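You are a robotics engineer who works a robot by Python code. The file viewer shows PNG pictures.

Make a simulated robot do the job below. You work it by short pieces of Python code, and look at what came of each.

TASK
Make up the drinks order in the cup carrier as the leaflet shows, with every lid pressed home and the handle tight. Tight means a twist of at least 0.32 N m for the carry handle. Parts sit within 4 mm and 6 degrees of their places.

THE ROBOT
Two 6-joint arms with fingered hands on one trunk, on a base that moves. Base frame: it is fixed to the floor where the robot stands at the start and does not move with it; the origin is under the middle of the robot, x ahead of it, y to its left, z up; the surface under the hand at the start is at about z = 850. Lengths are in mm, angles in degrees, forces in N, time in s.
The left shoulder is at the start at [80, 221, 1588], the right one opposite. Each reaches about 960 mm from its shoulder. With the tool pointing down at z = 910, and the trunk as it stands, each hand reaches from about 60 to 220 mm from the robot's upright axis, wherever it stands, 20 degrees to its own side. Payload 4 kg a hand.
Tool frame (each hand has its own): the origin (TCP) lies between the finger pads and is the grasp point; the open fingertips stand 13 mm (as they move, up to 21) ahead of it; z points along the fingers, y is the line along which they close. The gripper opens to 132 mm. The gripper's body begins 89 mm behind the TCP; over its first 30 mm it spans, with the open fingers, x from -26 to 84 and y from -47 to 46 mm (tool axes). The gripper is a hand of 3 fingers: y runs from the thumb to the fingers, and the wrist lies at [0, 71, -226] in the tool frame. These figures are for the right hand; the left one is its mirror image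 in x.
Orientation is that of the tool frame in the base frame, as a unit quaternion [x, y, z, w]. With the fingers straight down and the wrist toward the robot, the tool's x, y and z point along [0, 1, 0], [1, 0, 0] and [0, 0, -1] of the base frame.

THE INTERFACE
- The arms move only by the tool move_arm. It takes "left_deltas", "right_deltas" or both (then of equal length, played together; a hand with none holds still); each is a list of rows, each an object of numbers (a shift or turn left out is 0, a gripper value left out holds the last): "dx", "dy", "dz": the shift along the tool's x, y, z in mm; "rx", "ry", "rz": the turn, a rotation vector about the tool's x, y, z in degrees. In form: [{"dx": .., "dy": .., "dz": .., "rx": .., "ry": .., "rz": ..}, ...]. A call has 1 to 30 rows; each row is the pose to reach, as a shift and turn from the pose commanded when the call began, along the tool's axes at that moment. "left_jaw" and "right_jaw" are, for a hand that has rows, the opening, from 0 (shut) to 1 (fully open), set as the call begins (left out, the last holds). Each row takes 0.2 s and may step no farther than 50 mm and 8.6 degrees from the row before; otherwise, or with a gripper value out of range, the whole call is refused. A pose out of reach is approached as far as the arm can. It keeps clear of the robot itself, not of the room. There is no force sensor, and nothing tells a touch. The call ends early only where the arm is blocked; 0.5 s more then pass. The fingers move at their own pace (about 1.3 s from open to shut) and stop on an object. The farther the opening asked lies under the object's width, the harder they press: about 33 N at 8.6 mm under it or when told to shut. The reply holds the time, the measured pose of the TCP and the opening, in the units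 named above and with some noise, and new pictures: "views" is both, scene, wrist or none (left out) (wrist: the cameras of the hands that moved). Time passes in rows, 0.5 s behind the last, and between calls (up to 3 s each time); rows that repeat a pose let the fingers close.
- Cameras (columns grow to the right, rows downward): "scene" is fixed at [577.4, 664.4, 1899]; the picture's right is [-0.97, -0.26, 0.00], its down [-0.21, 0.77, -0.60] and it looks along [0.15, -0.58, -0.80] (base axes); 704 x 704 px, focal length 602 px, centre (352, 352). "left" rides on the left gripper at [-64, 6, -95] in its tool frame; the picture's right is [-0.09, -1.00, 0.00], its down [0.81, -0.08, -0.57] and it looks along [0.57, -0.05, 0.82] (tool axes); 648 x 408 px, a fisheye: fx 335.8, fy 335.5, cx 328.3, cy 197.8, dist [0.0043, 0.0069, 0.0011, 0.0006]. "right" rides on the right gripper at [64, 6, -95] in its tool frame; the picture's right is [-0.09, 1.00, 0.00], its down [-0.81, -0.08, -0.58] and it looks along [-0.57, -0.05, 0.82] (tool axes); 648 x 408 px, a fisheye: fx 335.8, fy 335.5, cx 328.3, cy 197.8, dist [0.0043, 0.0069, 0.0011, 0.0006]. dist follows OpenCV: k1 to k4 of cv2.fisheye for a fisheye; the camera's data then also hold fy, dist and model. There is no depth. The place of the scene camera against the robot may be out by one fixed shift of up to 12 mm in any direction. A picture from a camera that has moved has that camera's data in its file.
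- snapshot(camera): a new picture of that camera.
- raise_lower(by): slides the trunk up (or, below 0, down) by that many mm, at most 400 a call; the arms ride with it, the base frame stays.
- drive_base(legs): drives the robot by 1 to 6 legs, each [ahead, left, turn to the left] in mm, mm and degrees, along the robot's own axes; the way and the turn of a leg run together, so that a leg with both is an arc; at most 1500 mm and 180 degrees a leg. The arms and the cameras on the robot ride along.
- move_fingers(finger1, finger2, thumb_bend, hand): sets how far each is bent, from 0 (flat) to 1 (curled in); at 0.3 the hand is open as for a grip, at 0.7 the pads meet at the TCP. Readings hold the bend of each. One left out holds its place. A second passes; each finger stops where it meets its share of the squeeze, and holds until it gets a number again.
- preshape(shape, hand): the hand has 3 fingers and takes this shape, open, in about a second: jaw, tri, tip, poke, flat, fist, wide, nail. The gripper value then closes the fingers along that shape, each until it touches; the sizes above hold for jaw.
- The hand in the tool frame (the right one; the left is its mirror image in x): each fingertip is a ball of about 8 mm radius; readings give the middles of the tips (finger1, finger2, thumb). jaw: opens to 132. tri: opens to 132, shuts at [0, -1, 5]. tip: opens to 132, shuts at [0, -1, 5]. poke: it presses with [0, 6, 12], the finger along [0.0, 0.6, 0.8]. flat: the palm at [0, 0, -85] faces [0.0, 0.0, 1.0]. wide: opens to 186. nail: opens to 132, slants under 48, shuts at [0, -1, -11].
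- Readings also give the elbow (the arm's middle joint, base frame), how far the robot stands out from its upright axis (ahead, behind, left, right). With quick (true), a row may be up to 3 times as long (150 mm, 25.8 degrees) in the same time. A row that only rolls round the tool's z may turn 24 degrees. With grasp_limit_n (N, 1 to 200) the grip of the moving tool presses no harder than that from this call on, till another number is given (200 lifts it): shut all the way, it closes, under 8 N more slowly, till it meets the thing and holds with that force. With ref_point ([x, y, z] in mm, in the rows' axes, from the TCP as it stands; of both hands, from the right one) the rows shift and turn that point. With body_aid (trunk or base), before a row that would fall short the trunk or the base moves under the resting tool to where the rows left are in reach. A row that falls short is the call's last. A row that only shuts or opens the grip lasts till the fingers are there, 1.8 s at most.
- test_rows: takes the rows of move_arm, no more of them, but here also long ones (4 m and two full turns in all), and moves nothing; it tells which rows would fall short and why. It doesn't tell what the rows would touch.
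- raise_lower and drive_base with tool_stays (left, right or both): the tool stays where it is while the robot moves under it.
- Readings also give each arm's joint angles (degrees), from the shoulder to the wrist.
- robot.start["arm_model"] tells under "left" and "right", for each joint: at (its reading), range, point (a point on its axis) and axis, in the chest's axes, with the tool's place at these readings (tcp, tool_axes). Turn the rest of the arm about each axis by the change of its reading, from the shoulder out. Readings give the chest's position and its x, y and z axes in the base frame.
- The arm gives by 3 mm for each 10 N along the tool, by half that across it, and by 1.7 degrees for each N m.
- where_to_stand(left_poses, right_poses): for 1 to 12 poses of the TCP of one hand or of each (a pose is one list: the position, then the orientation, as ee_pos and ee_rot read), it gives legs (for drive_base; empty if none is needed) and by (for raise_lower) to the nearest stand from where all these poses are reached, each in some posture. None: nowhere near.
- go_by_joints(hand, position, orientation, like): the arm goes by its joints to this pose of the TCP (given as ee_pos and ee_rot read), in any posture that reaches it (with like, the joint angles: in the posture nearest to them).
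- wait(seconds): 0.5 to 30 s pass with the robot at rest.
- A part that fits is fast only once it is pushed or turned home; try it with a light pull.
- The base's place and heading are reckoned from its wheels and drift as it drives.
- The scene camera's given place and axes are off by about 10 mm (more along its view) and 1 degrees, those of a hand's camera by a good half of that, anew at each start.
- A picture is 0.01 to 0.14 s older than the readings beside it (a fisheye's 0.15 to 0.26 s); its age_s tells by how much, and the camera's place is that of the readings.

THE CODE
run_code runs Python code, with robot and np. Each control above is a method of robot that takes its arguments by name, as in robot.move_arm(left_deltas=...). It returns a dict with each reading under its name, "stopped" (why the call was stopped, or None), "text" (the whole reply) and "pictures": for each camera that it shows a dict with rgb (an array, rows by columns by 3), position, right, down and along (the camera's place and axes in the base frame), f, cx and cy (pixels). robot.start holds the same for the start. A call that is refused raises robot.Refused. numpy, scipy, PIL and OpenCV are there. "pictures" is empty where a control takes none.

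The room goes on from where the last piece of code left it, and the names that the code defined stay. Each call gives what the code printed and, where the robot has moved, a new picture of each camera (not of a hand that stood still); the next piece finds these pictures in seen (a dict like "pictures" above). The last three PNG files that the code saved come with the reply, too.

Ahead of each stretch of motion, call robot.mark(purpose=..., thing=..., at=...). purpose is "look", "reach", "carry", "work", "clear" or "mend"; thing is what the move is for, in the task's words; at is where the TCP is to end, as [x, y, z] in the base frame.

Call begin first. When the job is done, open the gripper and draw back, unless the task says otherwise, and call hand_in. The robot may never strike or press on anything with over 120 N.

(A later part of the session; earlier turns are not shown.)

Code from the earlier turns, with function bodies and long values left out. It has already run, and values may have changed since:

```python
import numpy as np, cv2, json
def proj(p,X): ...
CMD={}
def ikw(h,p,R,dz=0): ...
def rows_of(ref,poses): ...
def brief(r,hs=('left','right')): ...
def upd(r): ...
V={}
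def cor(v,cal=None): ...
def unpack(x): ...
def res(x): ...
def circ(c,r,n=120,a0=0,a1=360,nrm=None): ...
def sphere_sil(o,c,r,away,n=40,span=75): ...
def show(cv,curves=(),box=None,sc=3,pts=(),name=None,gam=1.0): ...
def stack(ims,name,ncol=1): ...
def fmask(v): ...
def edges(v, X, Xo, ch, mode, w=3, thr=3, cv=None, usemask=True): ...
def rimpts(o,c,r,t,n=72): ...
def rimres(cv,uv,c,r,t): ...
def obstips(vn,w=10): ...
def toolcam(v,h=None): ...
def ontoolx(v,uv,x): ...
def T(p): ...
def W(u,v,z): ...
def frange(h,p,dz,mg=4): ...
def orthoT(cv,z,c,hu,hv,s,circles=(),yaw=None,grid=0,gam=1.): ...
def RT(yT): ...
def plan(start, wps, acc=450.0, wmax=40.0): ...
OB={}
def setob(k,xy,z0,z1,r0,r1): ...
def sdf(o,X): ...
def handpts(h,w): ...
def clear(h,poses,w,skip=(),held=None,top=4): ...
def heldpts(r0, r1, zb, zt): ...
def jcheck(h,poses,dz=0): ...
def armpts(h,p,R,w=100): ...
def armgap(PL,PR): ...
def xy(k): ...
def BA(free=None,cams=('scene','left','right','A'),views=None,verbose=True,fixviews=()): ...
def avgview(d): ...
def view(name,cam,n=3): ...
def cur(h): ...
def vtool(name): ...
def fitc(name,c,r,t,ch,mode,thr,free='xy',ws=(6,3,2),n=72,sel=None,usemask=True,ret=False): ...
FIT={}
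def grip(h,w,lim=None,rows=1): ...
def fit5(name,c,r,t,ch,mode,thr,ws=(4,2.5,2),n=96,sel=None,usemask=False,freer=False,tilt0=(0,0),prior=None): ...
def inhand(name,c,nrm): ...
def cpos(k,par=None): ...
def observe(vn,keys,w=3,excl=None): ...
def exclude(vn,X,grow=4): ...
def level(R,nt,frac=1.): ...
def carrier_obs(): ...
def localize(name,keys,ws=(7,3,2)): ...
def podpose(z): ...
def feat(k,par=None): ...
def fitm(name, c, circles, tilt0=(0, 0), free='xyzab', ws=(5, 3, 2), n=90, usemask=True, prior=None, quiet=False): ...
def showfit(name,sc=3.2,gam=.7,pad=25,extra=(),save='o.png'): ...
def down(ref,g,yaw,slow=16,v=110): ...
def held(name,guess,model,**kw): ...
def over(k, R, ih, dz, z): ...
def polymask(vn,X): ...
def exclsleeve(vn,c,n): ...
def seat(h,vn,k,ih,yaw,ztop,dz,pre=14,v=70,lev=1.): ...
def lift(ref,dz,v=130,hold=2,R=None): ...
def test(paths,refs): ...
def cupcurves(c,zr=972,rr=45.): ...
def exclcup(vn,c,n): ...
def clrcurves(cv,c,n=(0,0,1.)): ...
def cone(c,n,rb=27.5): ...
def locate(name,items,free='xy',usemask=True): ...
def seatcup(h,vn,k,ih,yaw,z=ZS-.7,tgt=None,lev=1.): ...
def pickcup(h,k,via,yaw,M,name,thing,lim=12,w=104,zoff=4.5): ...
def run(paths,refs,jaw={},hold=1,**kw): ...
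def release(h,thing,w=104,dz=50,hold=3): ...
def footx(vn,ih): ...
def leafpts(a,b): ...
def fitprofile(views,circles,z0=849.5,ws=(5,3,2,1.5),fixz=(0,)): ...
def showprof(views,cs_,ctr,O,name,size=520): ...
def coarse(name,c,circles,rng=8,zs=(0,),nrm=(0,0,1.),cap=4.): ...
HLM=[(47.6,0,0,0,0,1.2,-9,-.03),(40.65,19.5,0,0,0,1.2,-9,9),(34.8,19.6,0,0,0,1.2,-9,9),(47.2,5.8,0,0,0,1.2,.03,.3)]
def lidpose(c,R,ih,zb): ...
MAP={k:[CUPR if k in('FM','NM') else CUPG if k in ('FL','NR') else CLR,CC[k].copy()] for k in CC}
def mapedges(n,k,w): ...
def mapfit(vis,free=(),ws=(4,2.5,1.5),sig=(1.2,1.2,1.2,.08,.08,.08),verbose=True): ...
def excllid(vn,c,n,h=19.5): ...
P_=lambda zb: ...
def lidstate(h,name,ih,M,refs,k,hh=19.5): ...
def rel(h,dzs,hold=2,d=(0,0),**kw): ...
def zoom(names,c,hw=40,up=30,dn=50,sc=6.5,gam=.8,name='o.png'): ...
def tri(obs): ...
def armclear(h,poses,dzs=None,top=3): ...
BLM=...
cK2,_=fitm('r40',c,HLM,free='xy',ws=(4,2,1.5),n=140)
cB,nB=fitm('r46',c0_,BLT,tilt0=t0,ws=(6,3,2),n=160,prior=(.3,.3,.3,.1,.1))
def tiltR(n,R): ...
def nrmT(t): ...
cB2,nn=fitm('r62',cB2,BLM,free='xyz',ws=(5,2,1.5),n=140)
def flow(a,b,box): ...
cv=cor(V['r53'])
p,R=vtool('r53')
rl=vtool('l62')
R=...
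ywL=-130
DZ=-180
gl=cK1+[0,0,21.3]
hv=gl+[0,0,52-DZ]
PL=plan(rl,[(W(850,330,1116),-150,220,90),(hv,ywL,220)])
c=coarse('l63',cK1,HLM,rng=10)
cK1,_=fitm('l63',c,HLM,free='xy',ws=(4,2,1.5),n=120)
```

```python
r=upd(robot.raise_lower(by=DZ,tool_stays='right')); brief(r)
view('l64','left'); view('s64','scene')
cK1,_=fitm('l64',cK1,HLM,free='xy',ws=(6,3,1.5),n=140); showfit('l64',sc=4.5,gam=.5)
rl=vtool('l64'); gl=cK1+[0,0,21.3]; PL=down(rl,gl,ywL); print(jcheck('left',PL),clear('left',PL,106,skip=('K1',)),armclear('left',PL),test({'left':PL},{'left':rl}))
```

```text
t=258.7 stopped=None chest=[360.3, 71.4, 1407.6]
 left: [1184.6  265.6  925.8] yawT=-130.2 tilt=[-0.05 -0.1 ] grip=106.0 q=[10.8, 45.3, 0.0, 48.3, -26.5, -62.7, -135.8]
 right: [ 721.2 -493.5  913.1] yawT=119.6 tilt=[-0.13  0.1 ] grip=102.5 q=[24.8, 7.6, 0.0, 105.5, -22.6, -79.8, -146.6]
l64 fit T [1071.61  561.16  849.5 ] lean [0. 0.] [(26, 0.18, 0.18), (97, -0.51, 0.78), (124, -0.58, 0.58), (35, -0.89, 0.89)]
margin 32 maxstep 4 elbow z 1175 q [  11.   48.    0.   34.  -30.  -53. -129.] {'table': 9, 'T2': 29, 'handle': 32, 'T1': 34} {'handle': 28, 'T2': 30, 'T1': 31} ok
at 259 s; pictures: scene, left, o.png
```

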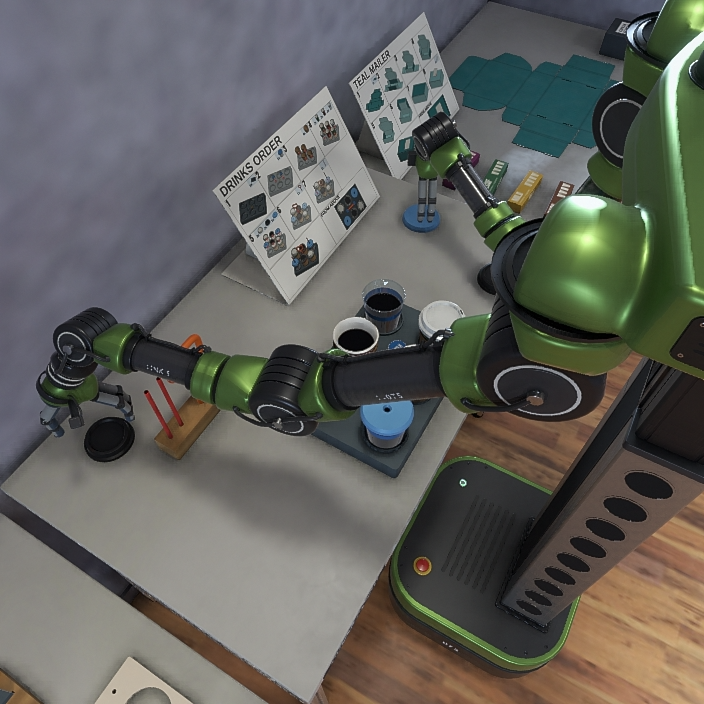

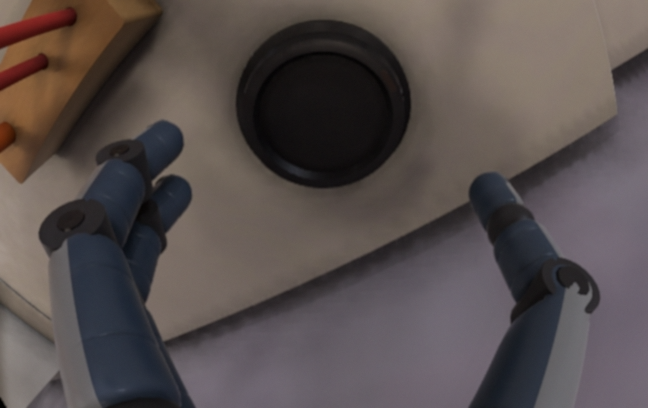

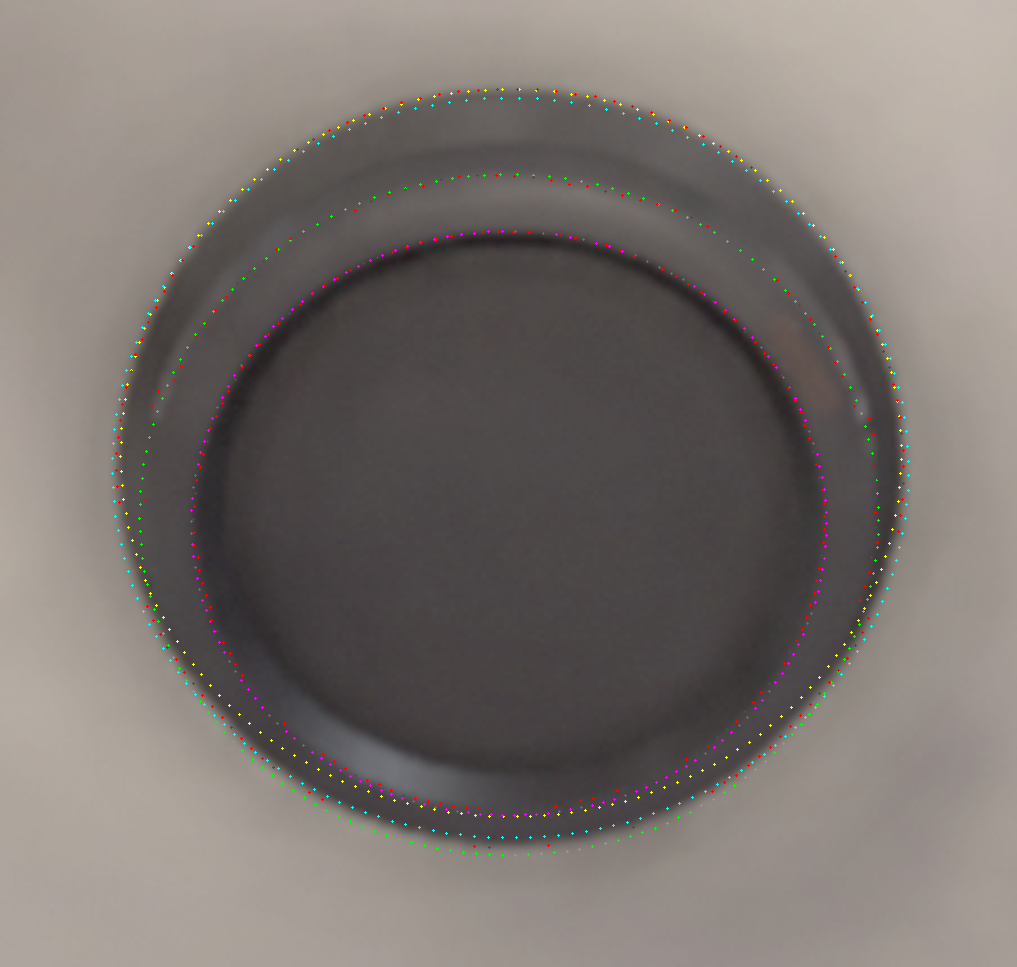

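```python
r=run({'left':PL},{'left':rl},hold=3)
view('l65','left'); ihL,c,nn=held('l65',(np.array([0,0,21.3]),np.array([0,0,-1.])),HLM,ws=(5,2.5,1.5),n=140); showfit('l65',sc=3.6,gam=.5,pad=50)
```

```text
t=260.4 left: T[1072.65  560.27  869.57] err [ 1.03 -0.9  -1.23] yawT -129.7 tilt [0.33 0.1 ] grip 106.0 chestz 1407.6
l65 fit T [1072.31  560.77  849.45] lean [ 0.47 -0.18] [(30, 0.18, 0.18), (124, -0.06, 0.18), (108, 0.07, 0.2), (22, -0.56, 0.56)]
  in hand [-0.65 -0.07 20.13] [ 0.67 -0.45]
at 260 s; pictures: scene, left, o.png
```

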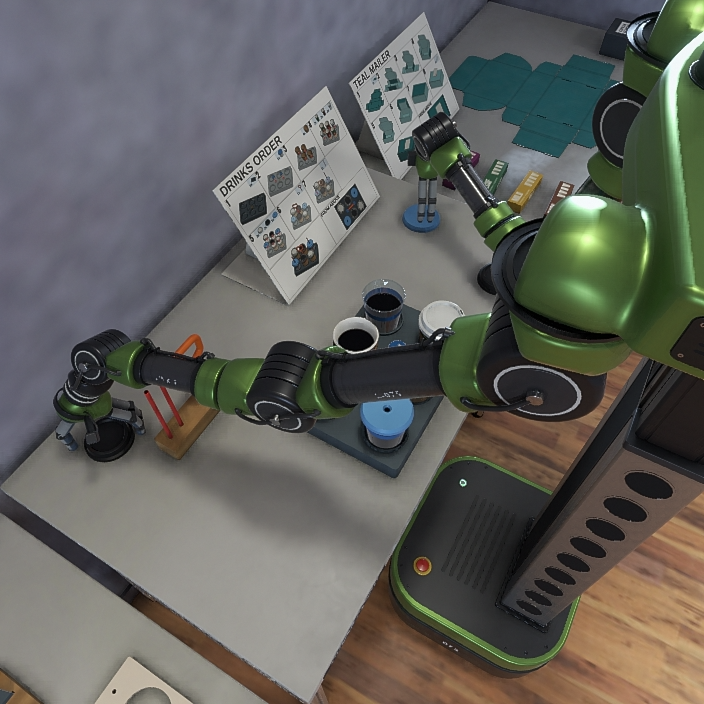

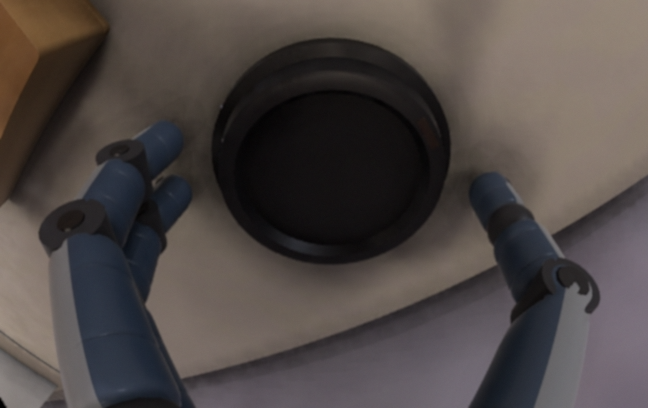

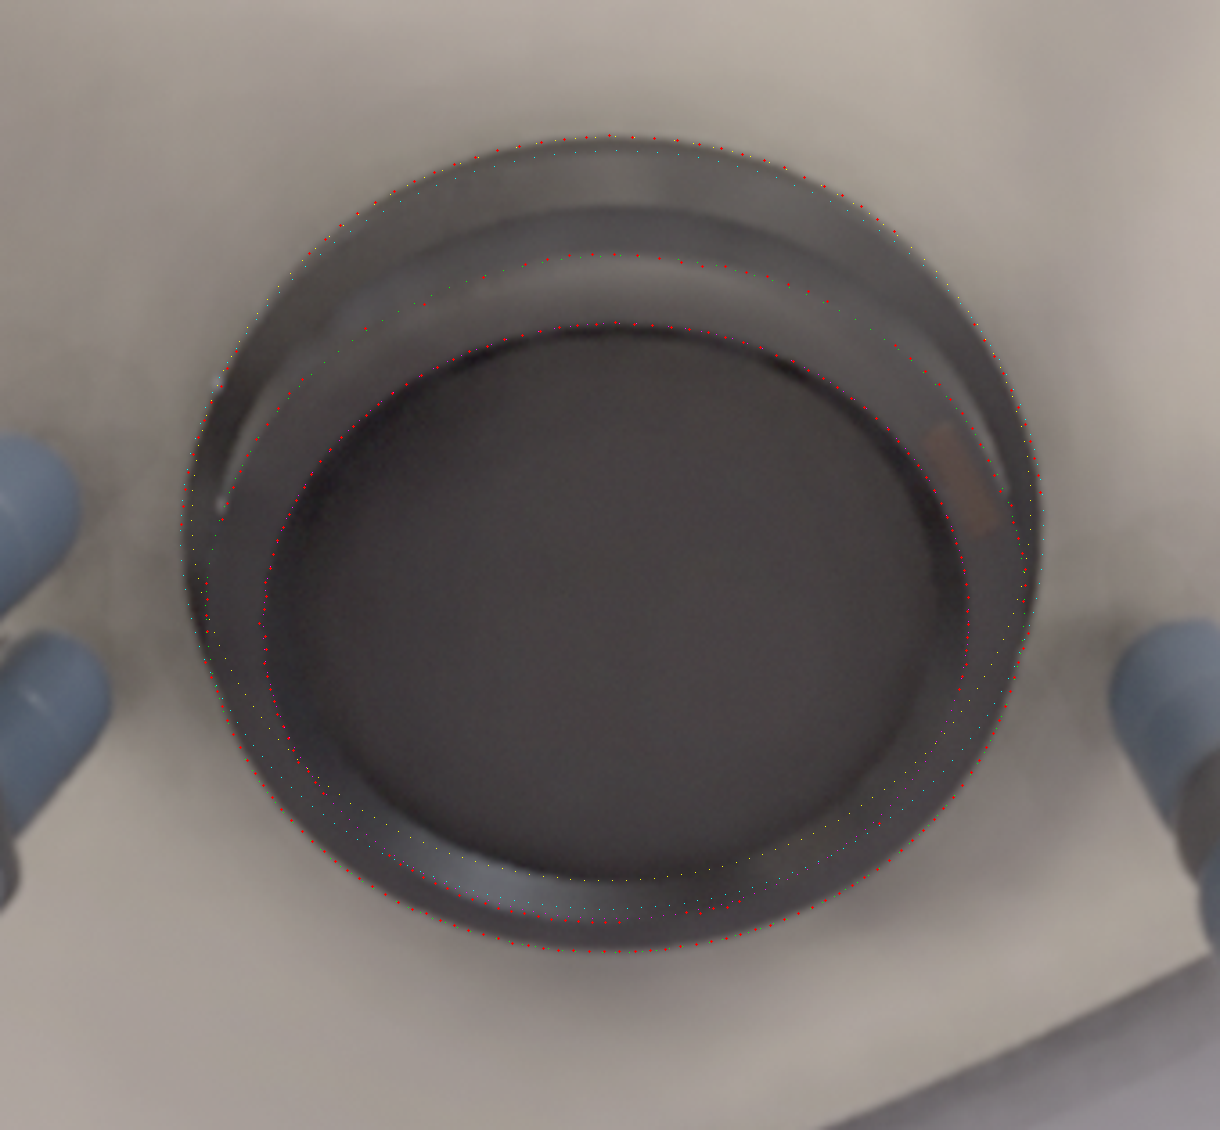

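```python
r=upd(robot.move_arm(left_deltas=[{'dz':-1.0}]*4,left_jaw=0,grasp_limit_n=12)); print(r['time'],r['left_grip_width'],r['left_fingertips'])
view('l66','left'); ihL,c,nn=held('l66',ihL,HLM,ws=(5,2.5,1.5),n=140)
assert 70<r['left_grip_width']<78 and 19.5<ihL[0][2]<22.3
OB.pop('K1',None)
robot.mark(purpose='carry',thing='black lid',at=list(map(float,lidpose(MAP['FM'][1],RT(-150),ihL,964))))
r=upd(robot.raise_lower(by=-DZ,tool_stays='right')); brief(r)
view('l67','left'); ihL,c,nn=held('l67',ihL,HLM,ws=(5,2.5,1.5),n=140)
view('r67','right'); cB2,nn=fitm('r67',cB2,BLM,free='xyz',ws=(5,2,1.5),n=140); print(T(vtool('r67')[0]))
```

```text
261.8 75.2 [[-11.7, 46.9, 5.2], [12.0, 47.9, 4.8], [0.2, -46.1, 4.4]]
l66 fit T [1071.56  559.61  850.35] lean [ 0.54 -0.07] [(31, 0.11, 0.11), (100, -0.04, 0.19), (94, 0.02, 0.18), (17, -0.47, 0.47)]
  in hand [-0.48  2.04 20.95] [ 0.73 -0.56]
t=265.3 stopped=None chest=[358.3, 72.2, 1586.5]
 left: [1180.6  264.3 1050.5] yawT=-129.9 tilt=[ 0.36 -0.06] grip=0.8 q=[10.6, 46.0, 0.0, 37.7, -30.0, -54.2, -129.4]
 right: [ 720.9 -492.5  911.1] yawT=119.6 tilt=[-0.14  0.21] grip=102.5 q=[24.8, 6.8, 0.0, 76.0, -28.5, -52.3, -132.4]
l67 fit T [1070.66  559.35 1033.68] lean [-0.56  5.2 ] [(8, -0.02, 0.39), (10, -0.05, 0.31), (7, 0.92, 0.94), (1, -0.08, 0.08)]
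  in hand [-0.69  3.05 16.75] [-3.53 -3.92]
r67 fit T [ 824.34 -288.4   849.89] lean [0. 0.] [(25, -0.03, 0.11), (41, -0.04, 0.08), (140, 0.3, 0.33), (50, -0.09, 0.14)]
[ 823.53 -289.18  911.23]
at 265 s; pictures: scene, left
```

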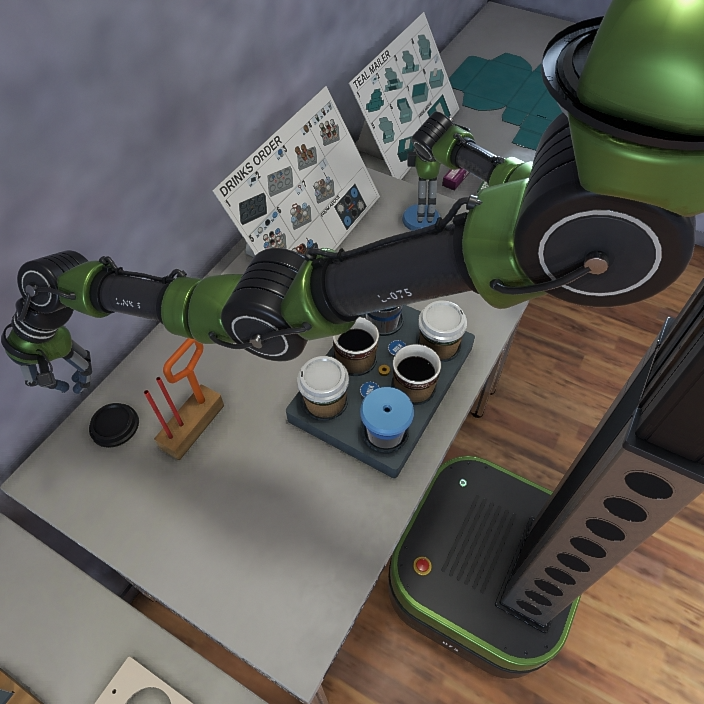

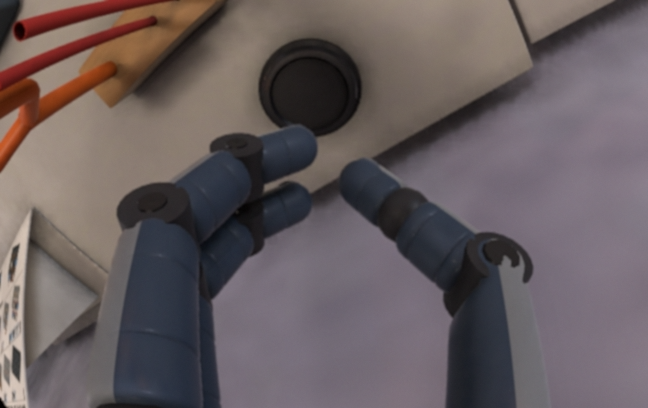

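```python
view('s67','scene')
c=coarse('l67',W(1080,530,849.5),HLM,rng=14); cK1,_=fitm('l67',c,HLM,free='xy',ws=(4,2,1.5),n=120); showfit('l67',sc=7,gam=.5)
cs,_=fitm('s67',cK1,HLM[:2],free='xy',ws=(3,1.5),n=100,usemask=False)
setob('K1',cK1,849,869,48,42)
rr=vtool('r67'); rl=vtool('l67'); R=RT(120); g=cB2+[0,0,11.1]
PR=plan(rr,[(g+[0,0,20],R,100,8),(g+[0,0,4],R,45,0),(g,R,15)])
print(len(PR),clear('right',PR,102,skip=('B2',)))
for DZ,ywL in ((-180,-130),(-200,-125),(-240,-118)):
    gl=cK1+[0,0,21.3]; print(DZ,ywL,[(q.round(),round(m)) for q,m in ikw('left',gl,RT(ywL),DZ) if q[5]<0],armclear('left',[(gl,RT(ywL))],[DZ]),clear('left',[(gl+[0,0,180],RT(ywL)),(gl,RT(ywL))],106,skip=('K1',)))
```

```text
l67 fit T [1085.76  533.09  849.5 ] lean [0. 0.] [(35, -0.04, 0.12), (79, -0.14, 0.7), (94, -0.18, 0.25), (33, -0.68, 0.68)]
s67 fit T [1086.18  533.84  849.5 ] lean [0. 0.] [(47, -0.33, 0.33), (97, -0.0, 0.21)]
6 {'table': -1, 'leaf': 86, 'K2': 153, 'cFR': 225}
-180 -130 [(array([   8.,   53.,    0.,   23.,  -34.,  -50., -122.]), 21)] {'handle': 29, 'T1': 40, 'T2': 48} {'table': 9, 'handle': 35, 'T1': 42, 'T2': 46}
-200 -125 [(array([   8.,   52.,    0.,   29.,  -34.,  -57., -120.]), 27)] {'handle': 23, 'T1': 35, 'T2': 46} {'table': 9, 'handle': 39, 'T1': 46, 'T2': 51}
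-240 -118 [(array([   7.,   51.,    0.,   37.,  -35.,  -67., -118.]), 35)] {'handle': 15, 'T1': 28, 'T2': 41} {'table': 9, 'handle': 45, 'T1': 53, 'T2': 58}
at 265 s; pictures: o.png
```

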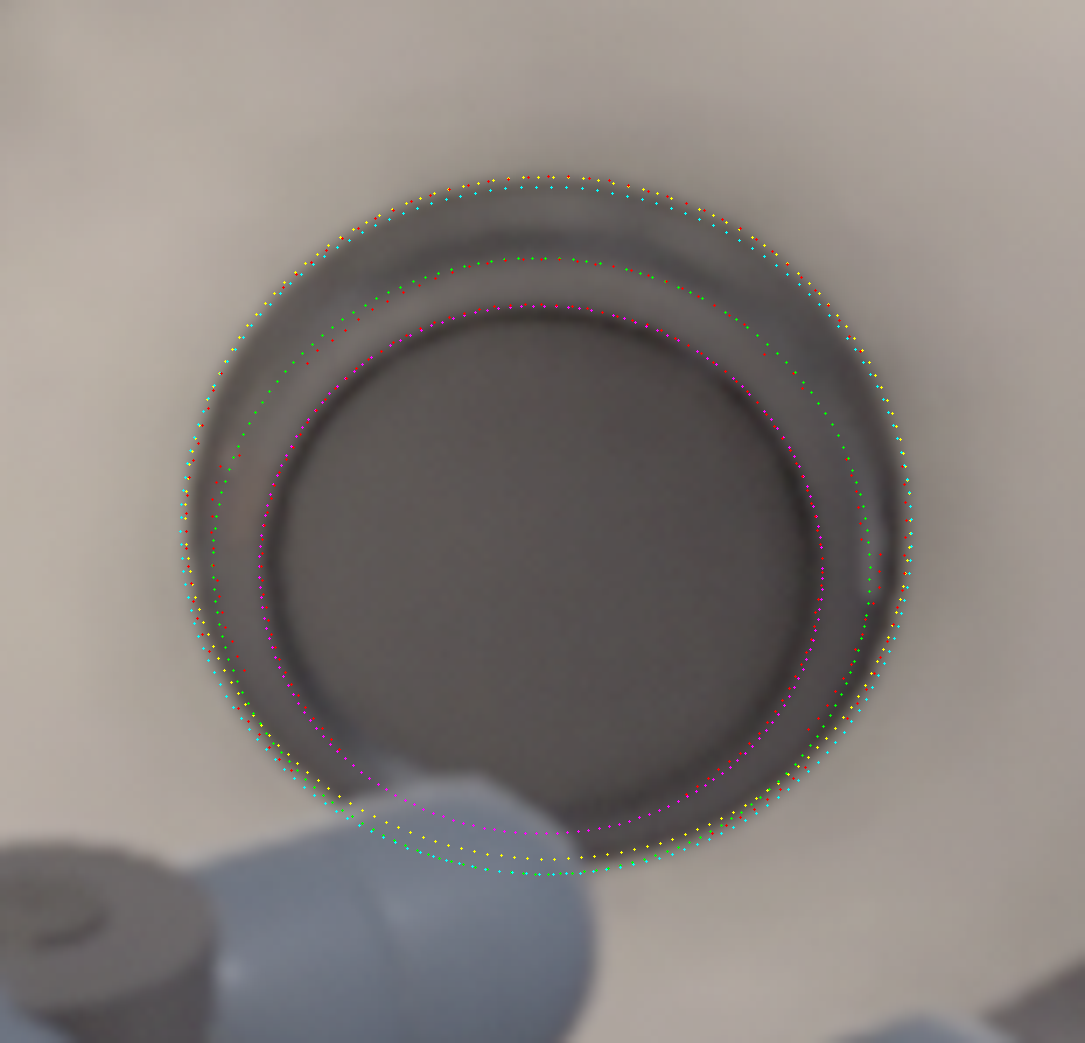

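```python
cK1=W(1086,533.4,849.5); hv=cK1+[0,0,21.3+180+18]
PL=plan(rl,[(hv,-130,50)])
robot.mark(purpose='reach',thing='blue lid',at=list(map(float,cB2+[0,0,13.5])))
r=run({'left':PL,'right':PR},{'left':rl,'right':rr},jaw={'left':108},hold=3)
view('r68','right'); ihR,c,nn=held('r68',(np.array([0,0,13.5]),np.array([0,0,-1.])),BLM,ws=(4,2,1.5),n=140)
print('tcp-cmd',T(vtool('r68')[0]-CMD['right'][0]),r['right_fingertips'])
```

```text
t=267.9 left: T[1085.89  531.68 1069.96] err [-0.11 -1.72  1.16] yawT -130.2 tilt [-0.16 -0.11] grip 107.0 chestz 1586.5
t=267.9 right: T[ 824.77 -290.22  862.83] err [ 0.43 -1.82  1.85] yawT 120.2 tilt [0.02 0.3 ] grip 102.2 chestz 1586.5
r68 fit T [ 824.23 -289.15  849.64] lean [-0.04  0.2 ] [(26, 0.01, 0.1), (63, -0.04, 0.1), (128, 0.48, 0.49), (32, -0.16, 0.3)]
  in hand [-0.03  1.14 13.19] [-0.24  0.44]
tcp-cmd [ 0.43 -1.82  1.85] [[11.2, 60.3, 5.1], [-12.1, 60.5, 5.1], [-0.1, -60.7, 3.7]]
at 268 s; pictures: scene, right, left
```

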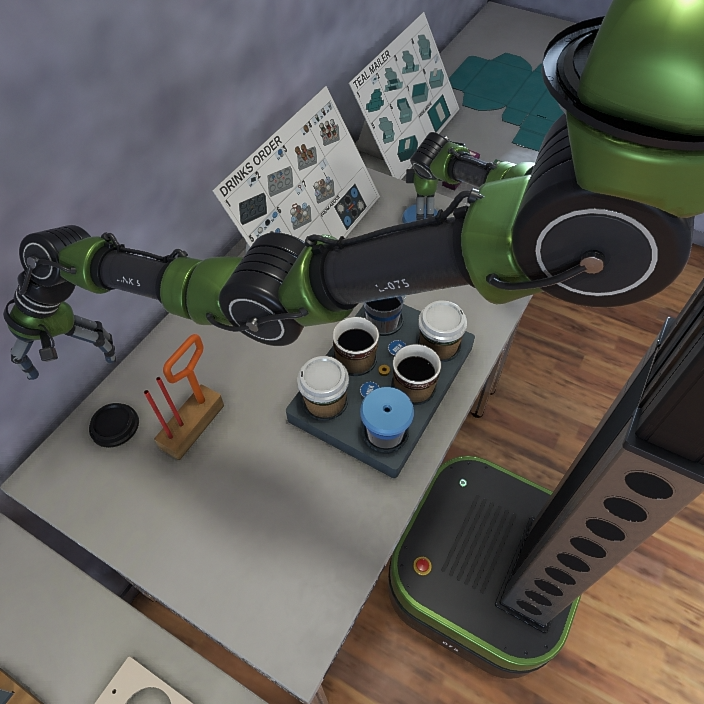

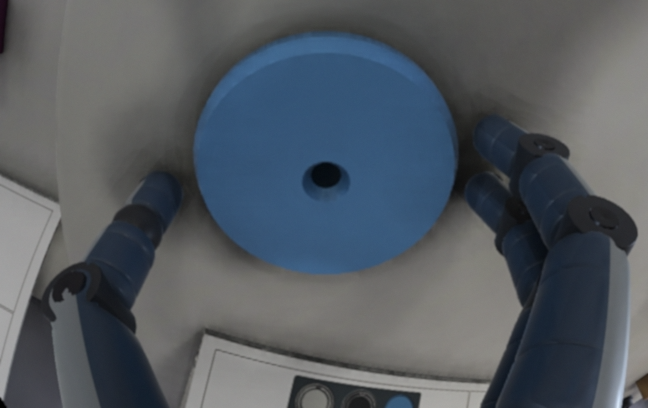

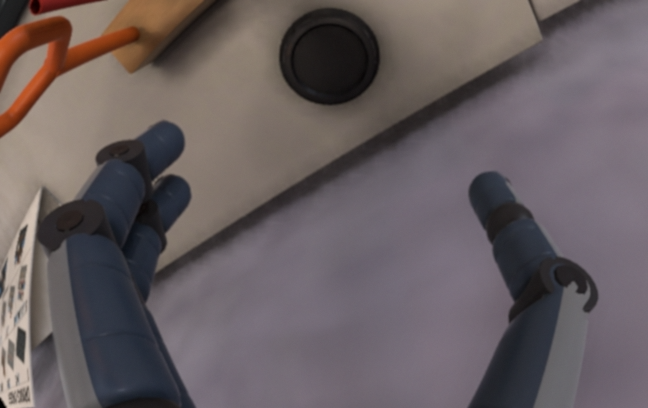

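```python
r=grip('right',0,20,rows=6)
view('r69','right'); ihR,c,nn=held('r69',ihR,BLM,ws=(4,2,1.5),n=140)
print('tcp-cmd',T(vtool('r69')[0]-CMD['right'][0]),r['right_bend'])
stack([show(cor(V[n]),[],(425,95,545,225),6,gam=.7) for n in ('r69','r43')]+[show(cor(V[n]),[],(115,140,235,270),6,gam=.7) for n in ('r69','r43')],'a.png',2)
```

```text
t 269.8 grip 83.5 tips [[11.0, 52.5, 5.3], [-11.8, 53.0, 5.0], [0.5, -49.2, 3.2]] pos [ 825.08 -288.48  863.8 ] None
r69 fit T [ 823.18 -286.38  850.21] lean [-0.16  0.16] [(25, 0.03, 0.11), (59, -0.05, 0.09), (126, 0.48, 0.5), (25, -0.27, 0.27)]
  in hand [ 0.7   2.96 14.2 ] [-0.23  0.1 ]
tcp-cmd [ 0.85 -0.2   3.43] [0.43, 0.43, 0.46]
at 270 s; pictures: scene, right, a.png
```

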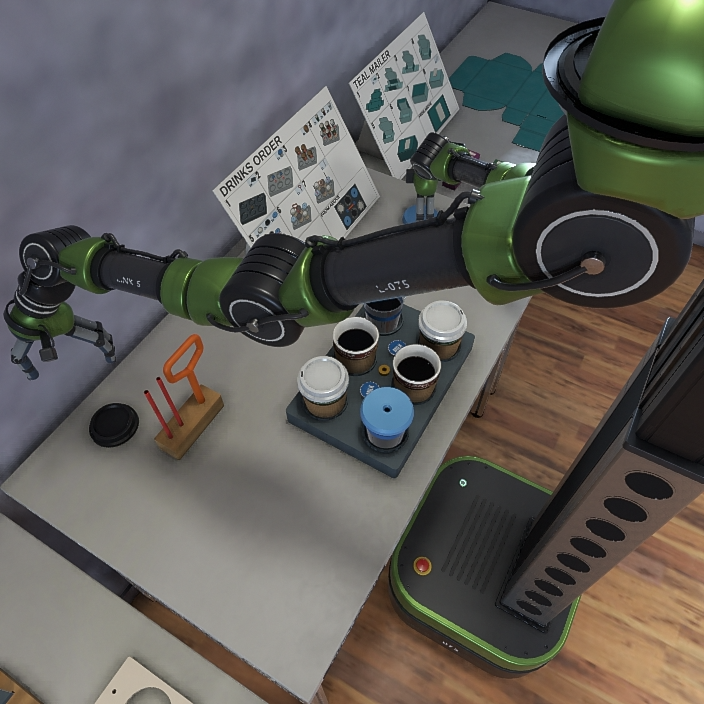

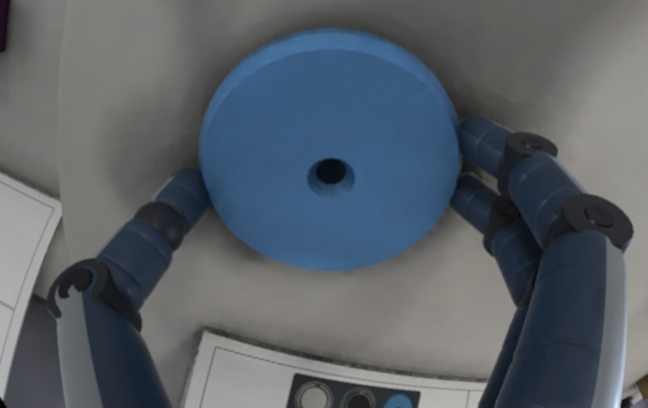

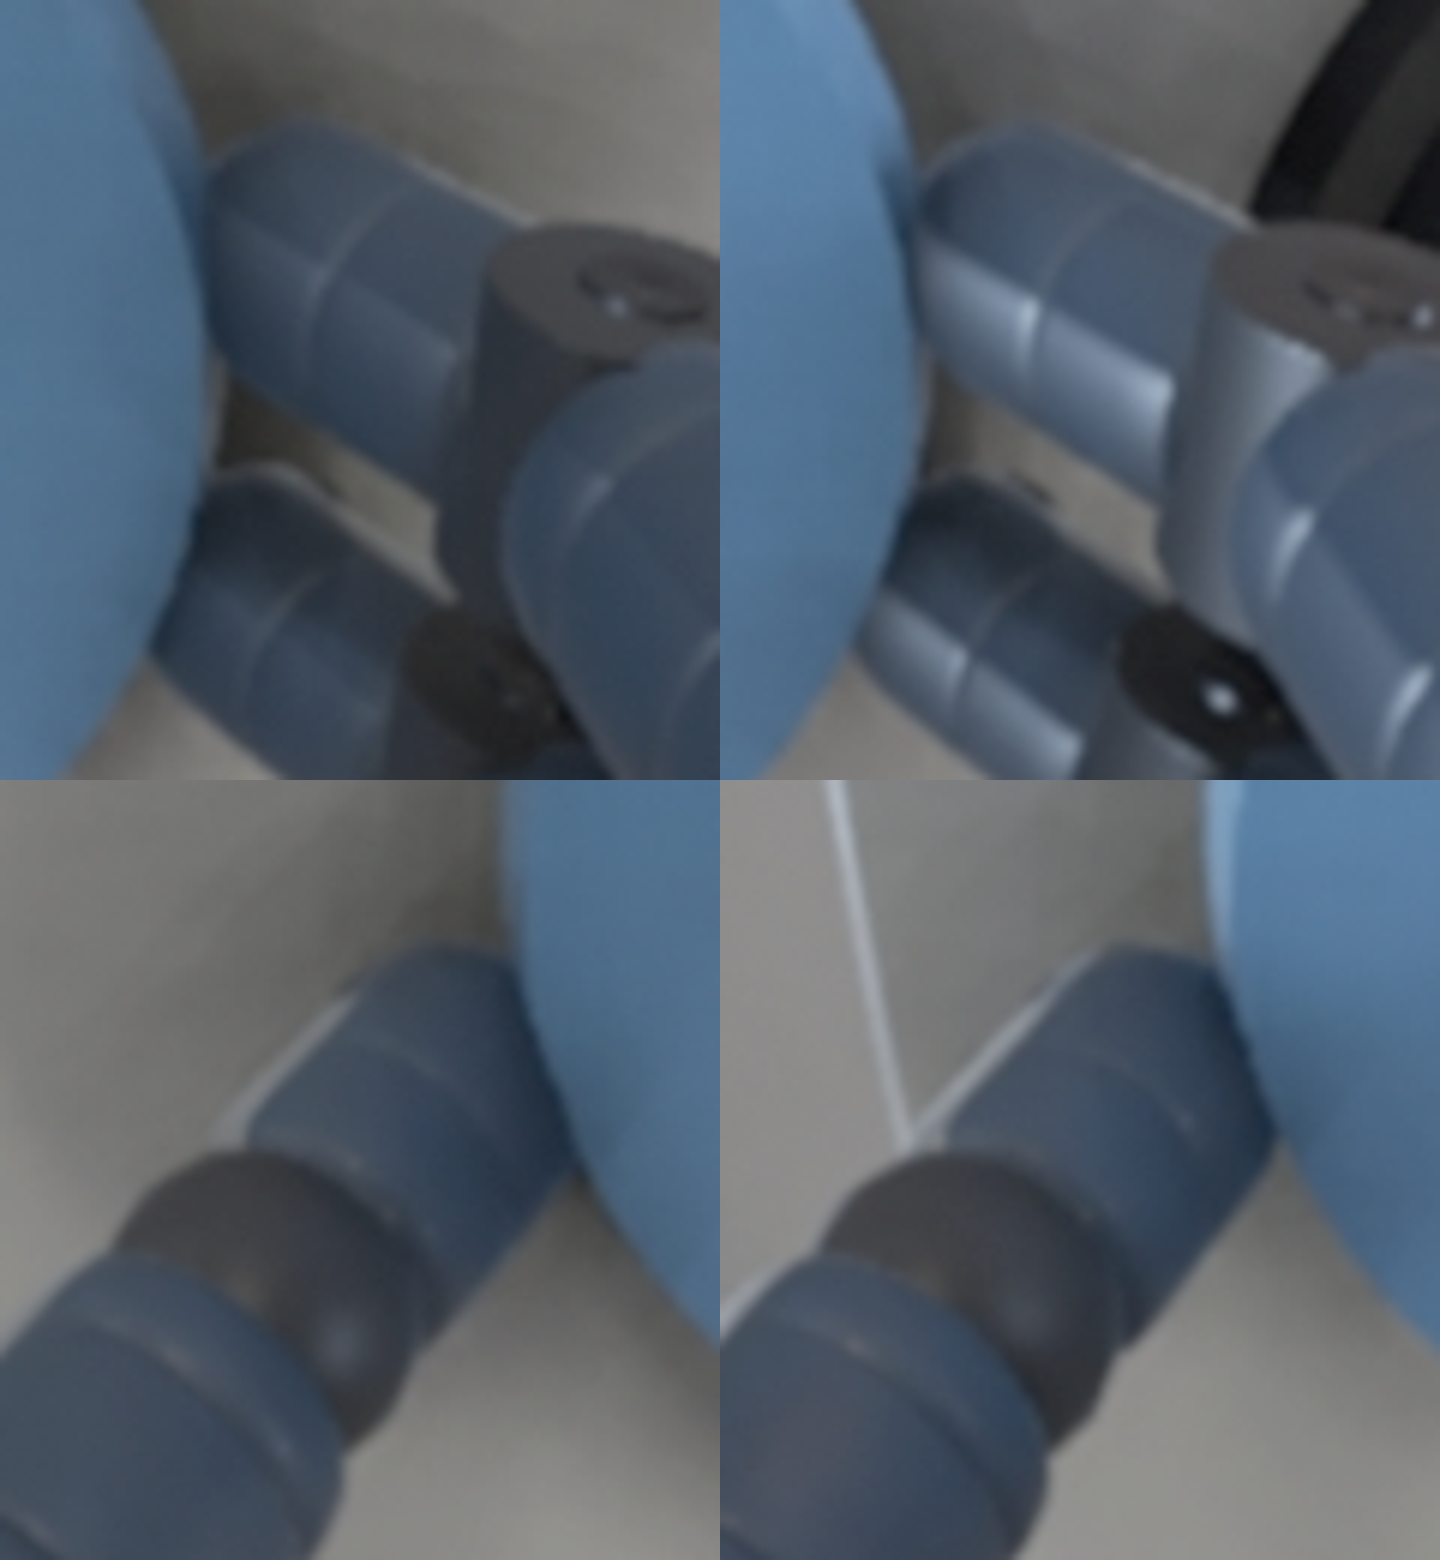

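```python
t=np.radians(27.5); nF=W(np.sin(t),0,np.cos(t))
for v in (45,70,110):
  cF=W(798.5+32.5,v,871.7)
  for yw in (90,100,105,110):
    Rg=tiltR(nF,RT(yw)); g=cF+nF*7.5
    print(v,yw,[(q.round(),round(m)) for q,m in ikw('right',g,Rg,0) if q[5]<0],clear('right',[(g+nF*20,Rg),(g,Rg)],98,skip=('B2',),top=3),armclear('right',[(g,Rg)],top=2))
for yw in (70,80,90):
    R=RT(yw); P=[(cK2+[0,0,40],R),(cK2+[0,0,18],R)]
    print(yw,jcheck('right',P),robot.test_rows(right_deltas=rows_of(vtool('r69'),P))['text'][:160])
```

```text
Traceback (most recent call last):
  File "code155", line 6, in <module>
    print(v,yw,[(q.round(),round(m)) for q,m in ikw('right',g,Rg,0) if q[5]<0],clear('right',[(g+nF*20,Rg),(g,Rg)],98,skip=('B2',),top=3),armclear('right',[(g,Rg)],top=2))
                                                                                                                                          ~~~~~~~~^^^^^^^^^^^^^^^^^^^^^^^^
  File "code94", line 9, in armclear
    dz=0 if dzs is None else dzs[i]; pts=fkw(h,iq(h,p,R,dz),dz)[2]
                                         ~~~^^^^^^^^^^^^^^^^^^^
  File "code6", line 12, in fkw
    c,C=chest(); p,R,pts=fk(h,q); c=c+np.array([0,0,dz]); return c+C@p,C@R,c+pts@C.T
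                         ~~^^^^^
  File "code4", line 10, in fk
    Ri=rv(m['axis'][i],q[i]-m['at'][i]); t=R@(P-Ri@P)+t; R=R@Ri
                       ~^^^
TypeError: 'NoneType' object is not subscriptable
at 270 s; pictures: none, as the robot has not moved
```

```python
for v in (45,70,110,150):
  cF=W(798.5+32.5,v,871.7)
  for yw in (90,100,105,110):
    Rg=tiltR(nF,RT(yw)); g=cF+nF*7.5
    print(v,yw,[(q.round(),round(m)) for q,m in ikw('right',g,Rg,0) if q[5]<0],clear('right',[(g+nF*20,Rg),(g,Rg)],98,skip=('B2',),top=3))
for yw in (70,80,90):
    R=RT(yw); P=[(cK2+[0,0,40],R),(cK2+[0,0,18],R)]
    print(yw,jcheck('right',P),robot.test_rows(right_deltas=rows_of(vtool('r69'),P))['text'][:160])
```

```text
45 90 [] {'table': 11, 'carrier': 14, 'cFR': 33}
45 100 [] {'carrier': 5, 'table': 12, 'ringFR': 25}
45 105 [] {'carrier': 1, 'table': 10, 'ringFR': 20}
45 110 [] {'carrier': -3, 'table': 8, 'ringFR': 15}
70 90 [] {'table': 11, 'carrier': 14, 'cFR': 32}
70 100 [] {'carrier': 5, 'table': 12, 'cFR': 32}
70 105 [] {'carrier': 1, 'table': 10, 'cFR': 32}
70 110 [] {'carrier': -3, 'table': 8, 'ringFR': 28}
110 90 [] {'table': 11, 'carrier': 14, 'ringFM': 29}
110 100 [] {'carrier': 5, 'table': 12, 'ringFM': 20}
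110 105 [] {'carrier': 1, 'table': 10, 'ringFM': 17}
110 110 [] {'carrier': -3, 'table': 8, 'ringFM': 14}
150 90 [] {'table': 11, 'carrier': 14, 'ringFM': 31}
150 100 [] {'carrier': 5, 'table': 12, 'ringFM': 21}
150 105 [] {'carrier': 1, 'table': 10, 'ringFM': 16}
150 110 [] {'carrier': -3, 'table': 8, 'ringFM': 11}
70 margin 34 maxstep 46 elbow z 1225 q [ 19. -22.   0.  96. -41. -79. -78.] every row is in reach
right fingertips at the last pose, as now bent (base frame): [[532.0, -286.0, 860.0], [552.0, -300.0, 860.0], [483.0, -377.0, 861.0]]
80 margin 41 maxstep 39 elbow z 1229 q [ 19. -24.   0.  97. -42. -72. -85.] every row is in reach
right fingertips at the last pose, as now bent (base frame): [[523.0, -283.0, 860.0], [545.0, -294.0, 860.0], [490.0, -382.0, 861.0]]
90 margin 39 maxstep 39 elbow z 1232 q [ 20. -26.   0.  98. -42. -64. -93.] right hand would fall short: row 1 (row 1: the arm would meet the robot's body; short by 15.0 mm and 2.0 degrees; another posture of the arm reaches the last po
at 270 s; pictures: scene
```

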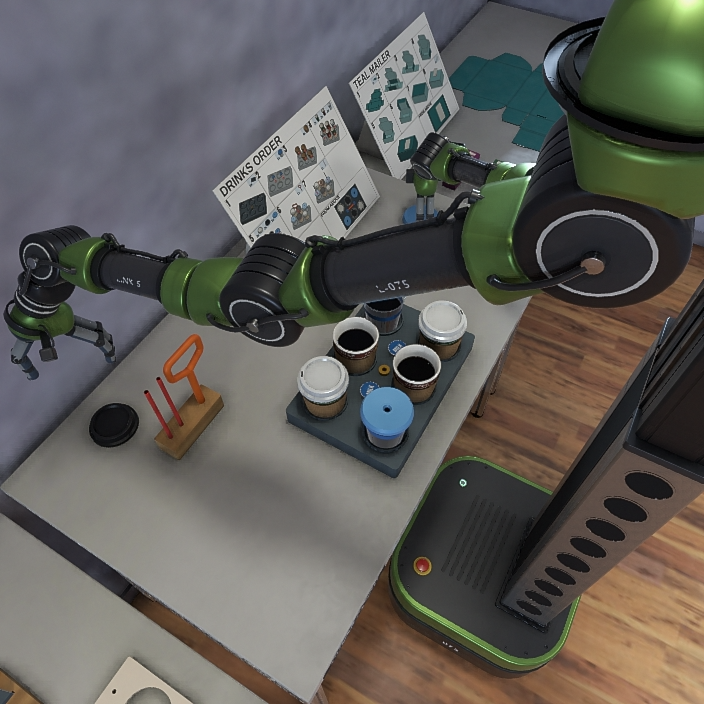

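```python
h='right'; p0,R0=CMD[h]; OB.pop('B2',None); HLB=heldpts(47.3,44,14.5,1)
e=W(752,-72,p0[2]+9)
P=plan((p0,R0),[(p0+[0,0,9],R0,30,3),(e,RT(135),150)],acc=350)
print(len(P),jcheck(h,P),clear(h,P[2:],84,held=HLB),armgap([cur('left')],P))
robot.mark(purpose='carry',thing='blue lid',at=list(map(float,lidpose(MAP['FR'][1],RT(135),ihR,964))))
r=run({h:P},{h:(p0,R0)},hold=3); print(r['right_fingertips'],r['right_bend'])
view('r70','right'); ih2,c,nn=held('r70',ihR,BLM,ws=(6,3,1.5),n=140); showfit('r70',sc=3.2,pad=70)
```

```text
11 margin 45 maxstep 5 elbow z 1210 q [  -6.  -10.    0.   86.  -38.  -56. -112.] {'table': 6, 'carrier': 21, 'ringFR': 40, 'cFR': 45} 332
t=273.6 right: T[751.81 -73.71 870.46] err [-0.19 -1.71  0.48] yawT 135.0 tilt [0.06 0.25] grip 79.6 chestz 1586.7
[[12.1, 51.2, 4.6], [-12.3, 50.0, 5.4], [-0.5, -47.8, 4.3]] [0.44, 0.45, 0.47]
r70 fit T [750.92 -74.39 853.91] lean [ 1.88 -1.51] [(26, 0.06, 0.14), (56, -0.04, 0.1), (103, 0.39, 0.44), (23, -0.25, 0.3)]
  in hand [ 1.17  0.11 16.55] [-0.48 -2.26]
at 274 s; pictures: scene, right, o.png
```

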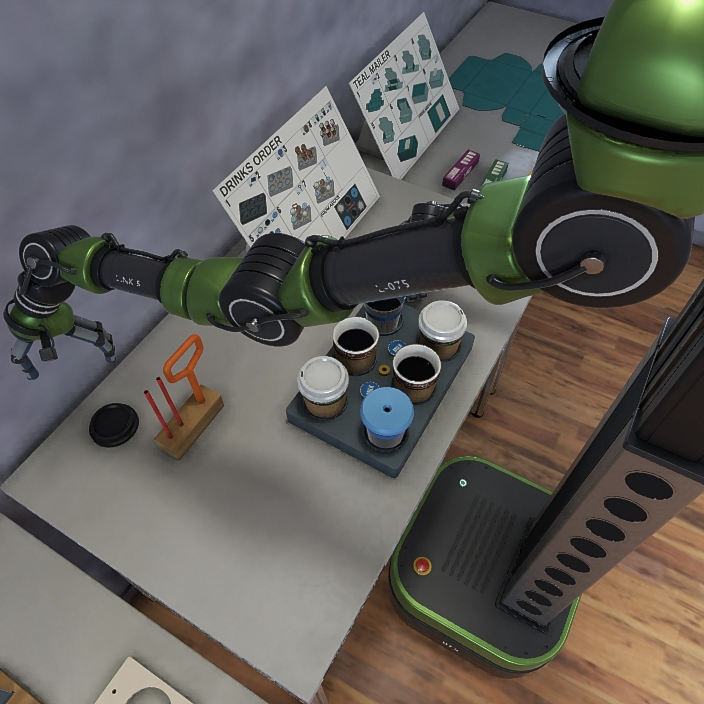

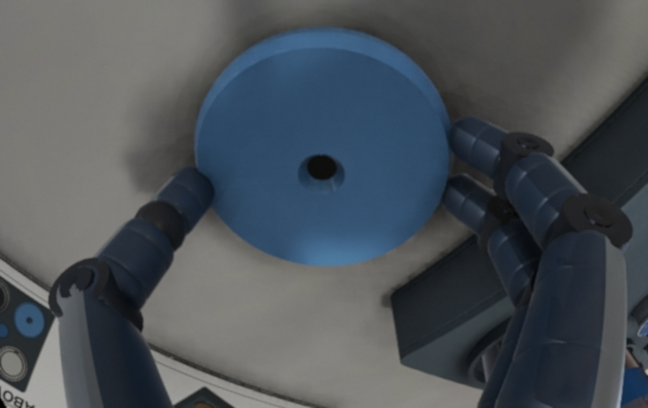

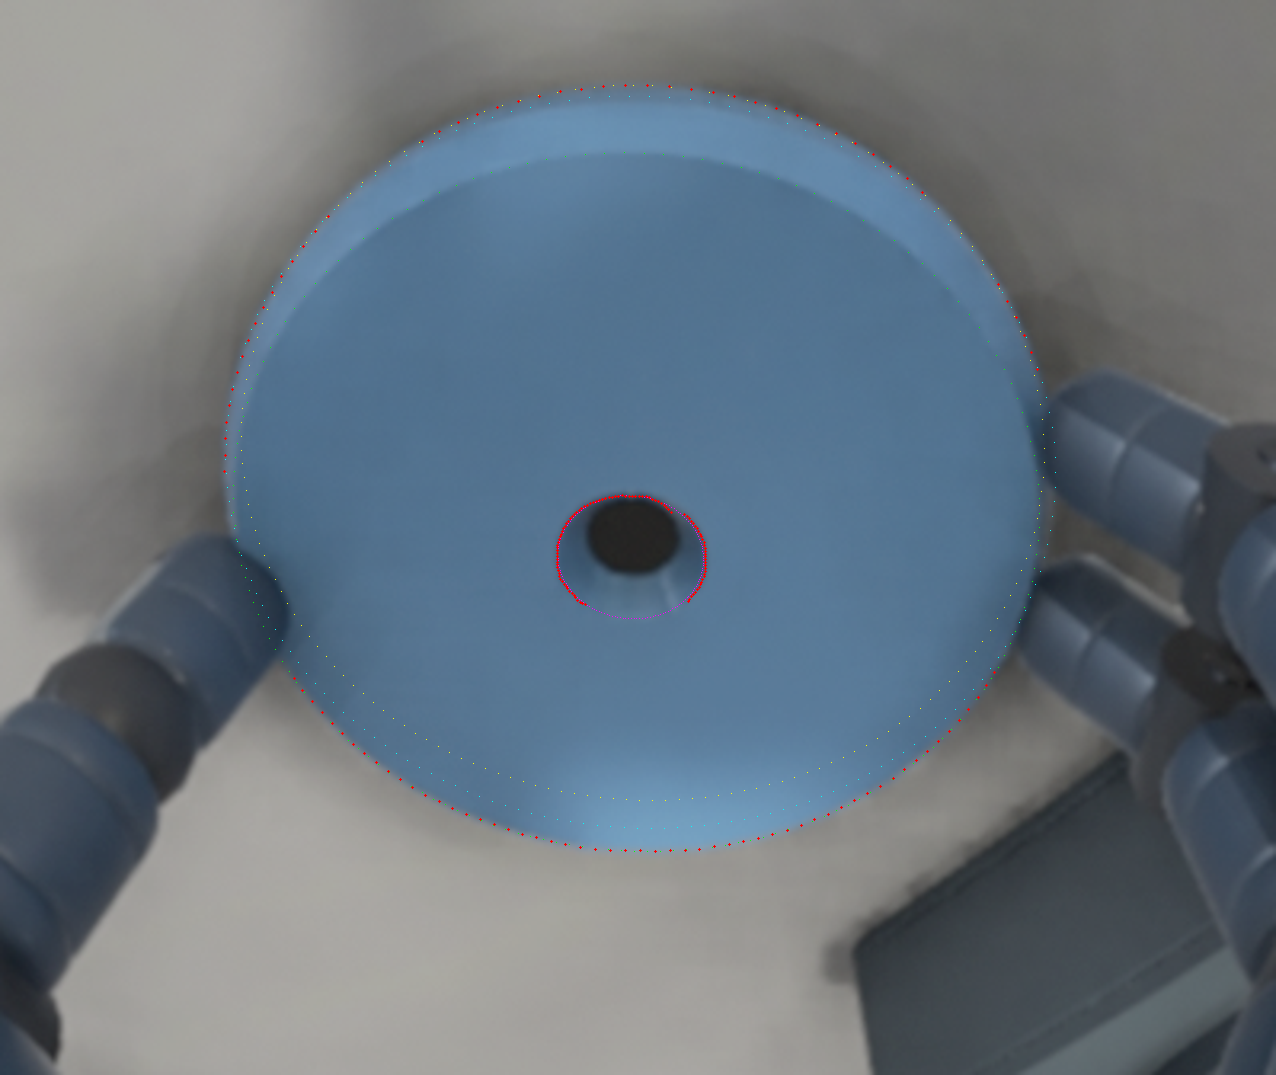

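```python
DZ=-232
for ywL in (-122,-118,-114,-110):
    gl=cK1+[0,0,21.7]; s=[(q.round(),round(m)) for q,m in ikw('left',gl,RT(ywL),DZ) if q[5]<0]
    if s: print(ywL,s,armclear('left',[(gl,RT(ywL))],[DZ]))
print('left stays',[(q.round(),round(m)) for q,m in ikw('left',*cur('left'),DZ) if q[5]<0],armclear('left',[cur('left')],[DZ]))
for u in (742,752,762):
  for yw in (166,168):
    Rg=tiltR(nB,RT(yw)); c=W(u,-24.2,871.8)
    print(u,yw,[round(m,1) for d in (15,7) for q,m in ikw('right',c+nB*d,Rg,DZ) if q[5]<0],clear('right',[(c+nB*15,Rg),(c+nB*7.5,Rg)],98,top=2))
print([(yw,[round(m,1) for q,m in ikw('right',W(751,-74,863),RT(yw),DZ) if q[5]<0]) for yw in (135,150,160,165)],[(dz,[round(m,1) for q,m in ikw('right',W(751,-74,870),RT(135),dz) if q[5]<0]) for dz in (-100,-232)])
```

```text
-122 [(array([   7.,   50.,    0.,   39.,  -33.,  -64., -122.]), 37)] {'handle': 14, 'T1': 27, 'T2': 39}
-118 [(array([   7.,   51.,    0.,   36.,  -35.,  -66., -117.]), 34)] {'handle': 17, 'T1': 30, 'T2': 43}
-114 [(array([   7.,   53.,    0.,   33.,  -37.,  -67., -112.]), 31)] {'handle': 21, 'T1': 34, 'T2': 47}
-110 [(array([   7.,   55.,    0.,   29.,  -38.,  -68., -108.]), 27)] {'handle': 24, 'T1': 38, 'T2': 51}
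left stays [(array([   8.,   54.,    0.,   64.,  -25.,  -87., -144.]), 28)] {'wall': 89, 'handle': 144, 'cFL': 149}
742 166 [np.float64(5.4), np.float64(5.6)] {'carrier': 2, 'table': 11}
742 168 [np.float64(3.2), np.float64(3.3)] {'carrier': 3, 'table': 12}
752 166 [np.float64(5.9), np.float64(6.0)] {'carrier': 2, 'table': 11}
752 168 [np.float64(3.6), np.float64(3.8)] {'carrier': 3, 'table': 12}
762 166 [np.float64(6.3), np.float64(6.5)] {'carrier': 2, 'table': 11}
762 168 [np.float64(4.1), np.float64(4.2)] {'carrier': 3, 'table': 12}
[(135, [np.float64(21.8)]), (150, [np.float64(20.1)]), (160, [np.float64(12.3)]), (165, [np.float64(6.6)])] [(-100, [np.float64(40.6)]), (-232, [np.float64(21.0)])]
at 274 s; pictures: none, as the robot has not moved
```

```python
h='right'; robot.mark(purpose='mend',thing='blue lid',at=list(map(float,W(752,-28,878.5))))
r=rel(h,[-2,-4],hold=0)
r=rel(h,[0,0,1],hold=0,jaw={h:100})
r=upd(robot.raise_lower(by=DZ,tool_stays='both')); brief(r)
view('r71','right'); view('l71','left')
cB2,nn=fitm('r71',W(751,-74,849.6),BLM,free='xyz',ws=(6,3,1.5),n=140); showfit('r71',sc=3.2,pad=70); print(T(vtool('r71')[0]))
```

```text
t=274.2 right: T[752.01 -73.84 868.05] err [ 0.01 -1.84  2.06] yawT 135.0 tilt [0.13 0.12] grip 79.6 chestz 1586.8
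t=275.8 right: T[751.05 -73.75 866.53] err [-0.95 -1.75 -0.45] yawT 135.1 tilt [0.18 0.15] grip 98.5 chestz 1586.7
t=279.8 stopped=None chest=[358.5, 73.3, 1356.0]
 left: [1186.7  234.  1072. ] yawT=-130.3 tilt=[-0.21 -0.15] grip=107.0 q=[8.0, 53.6, 0.0, 65.8, -25.0, -87.4, -144.8]
 right: [ 707.1 -265.6  867.5] yawT=135.0 tilt=[0.22 0.06] grip=98.6 q=[-5.8, -10.5, 0.0, 126.0, -30.0, -87.9, -135.0]
r71 fit T [751.   -74.66 850.55] lean [0. 0.] [(25, -0.03, 0.11), (61, -0.05, 0.14), (112, 0.46, 0.48), (34, -0.11, 0.31)]
[752.07 -74.13 867.84]
at 280 s; pictures: scene, right, o.png
```

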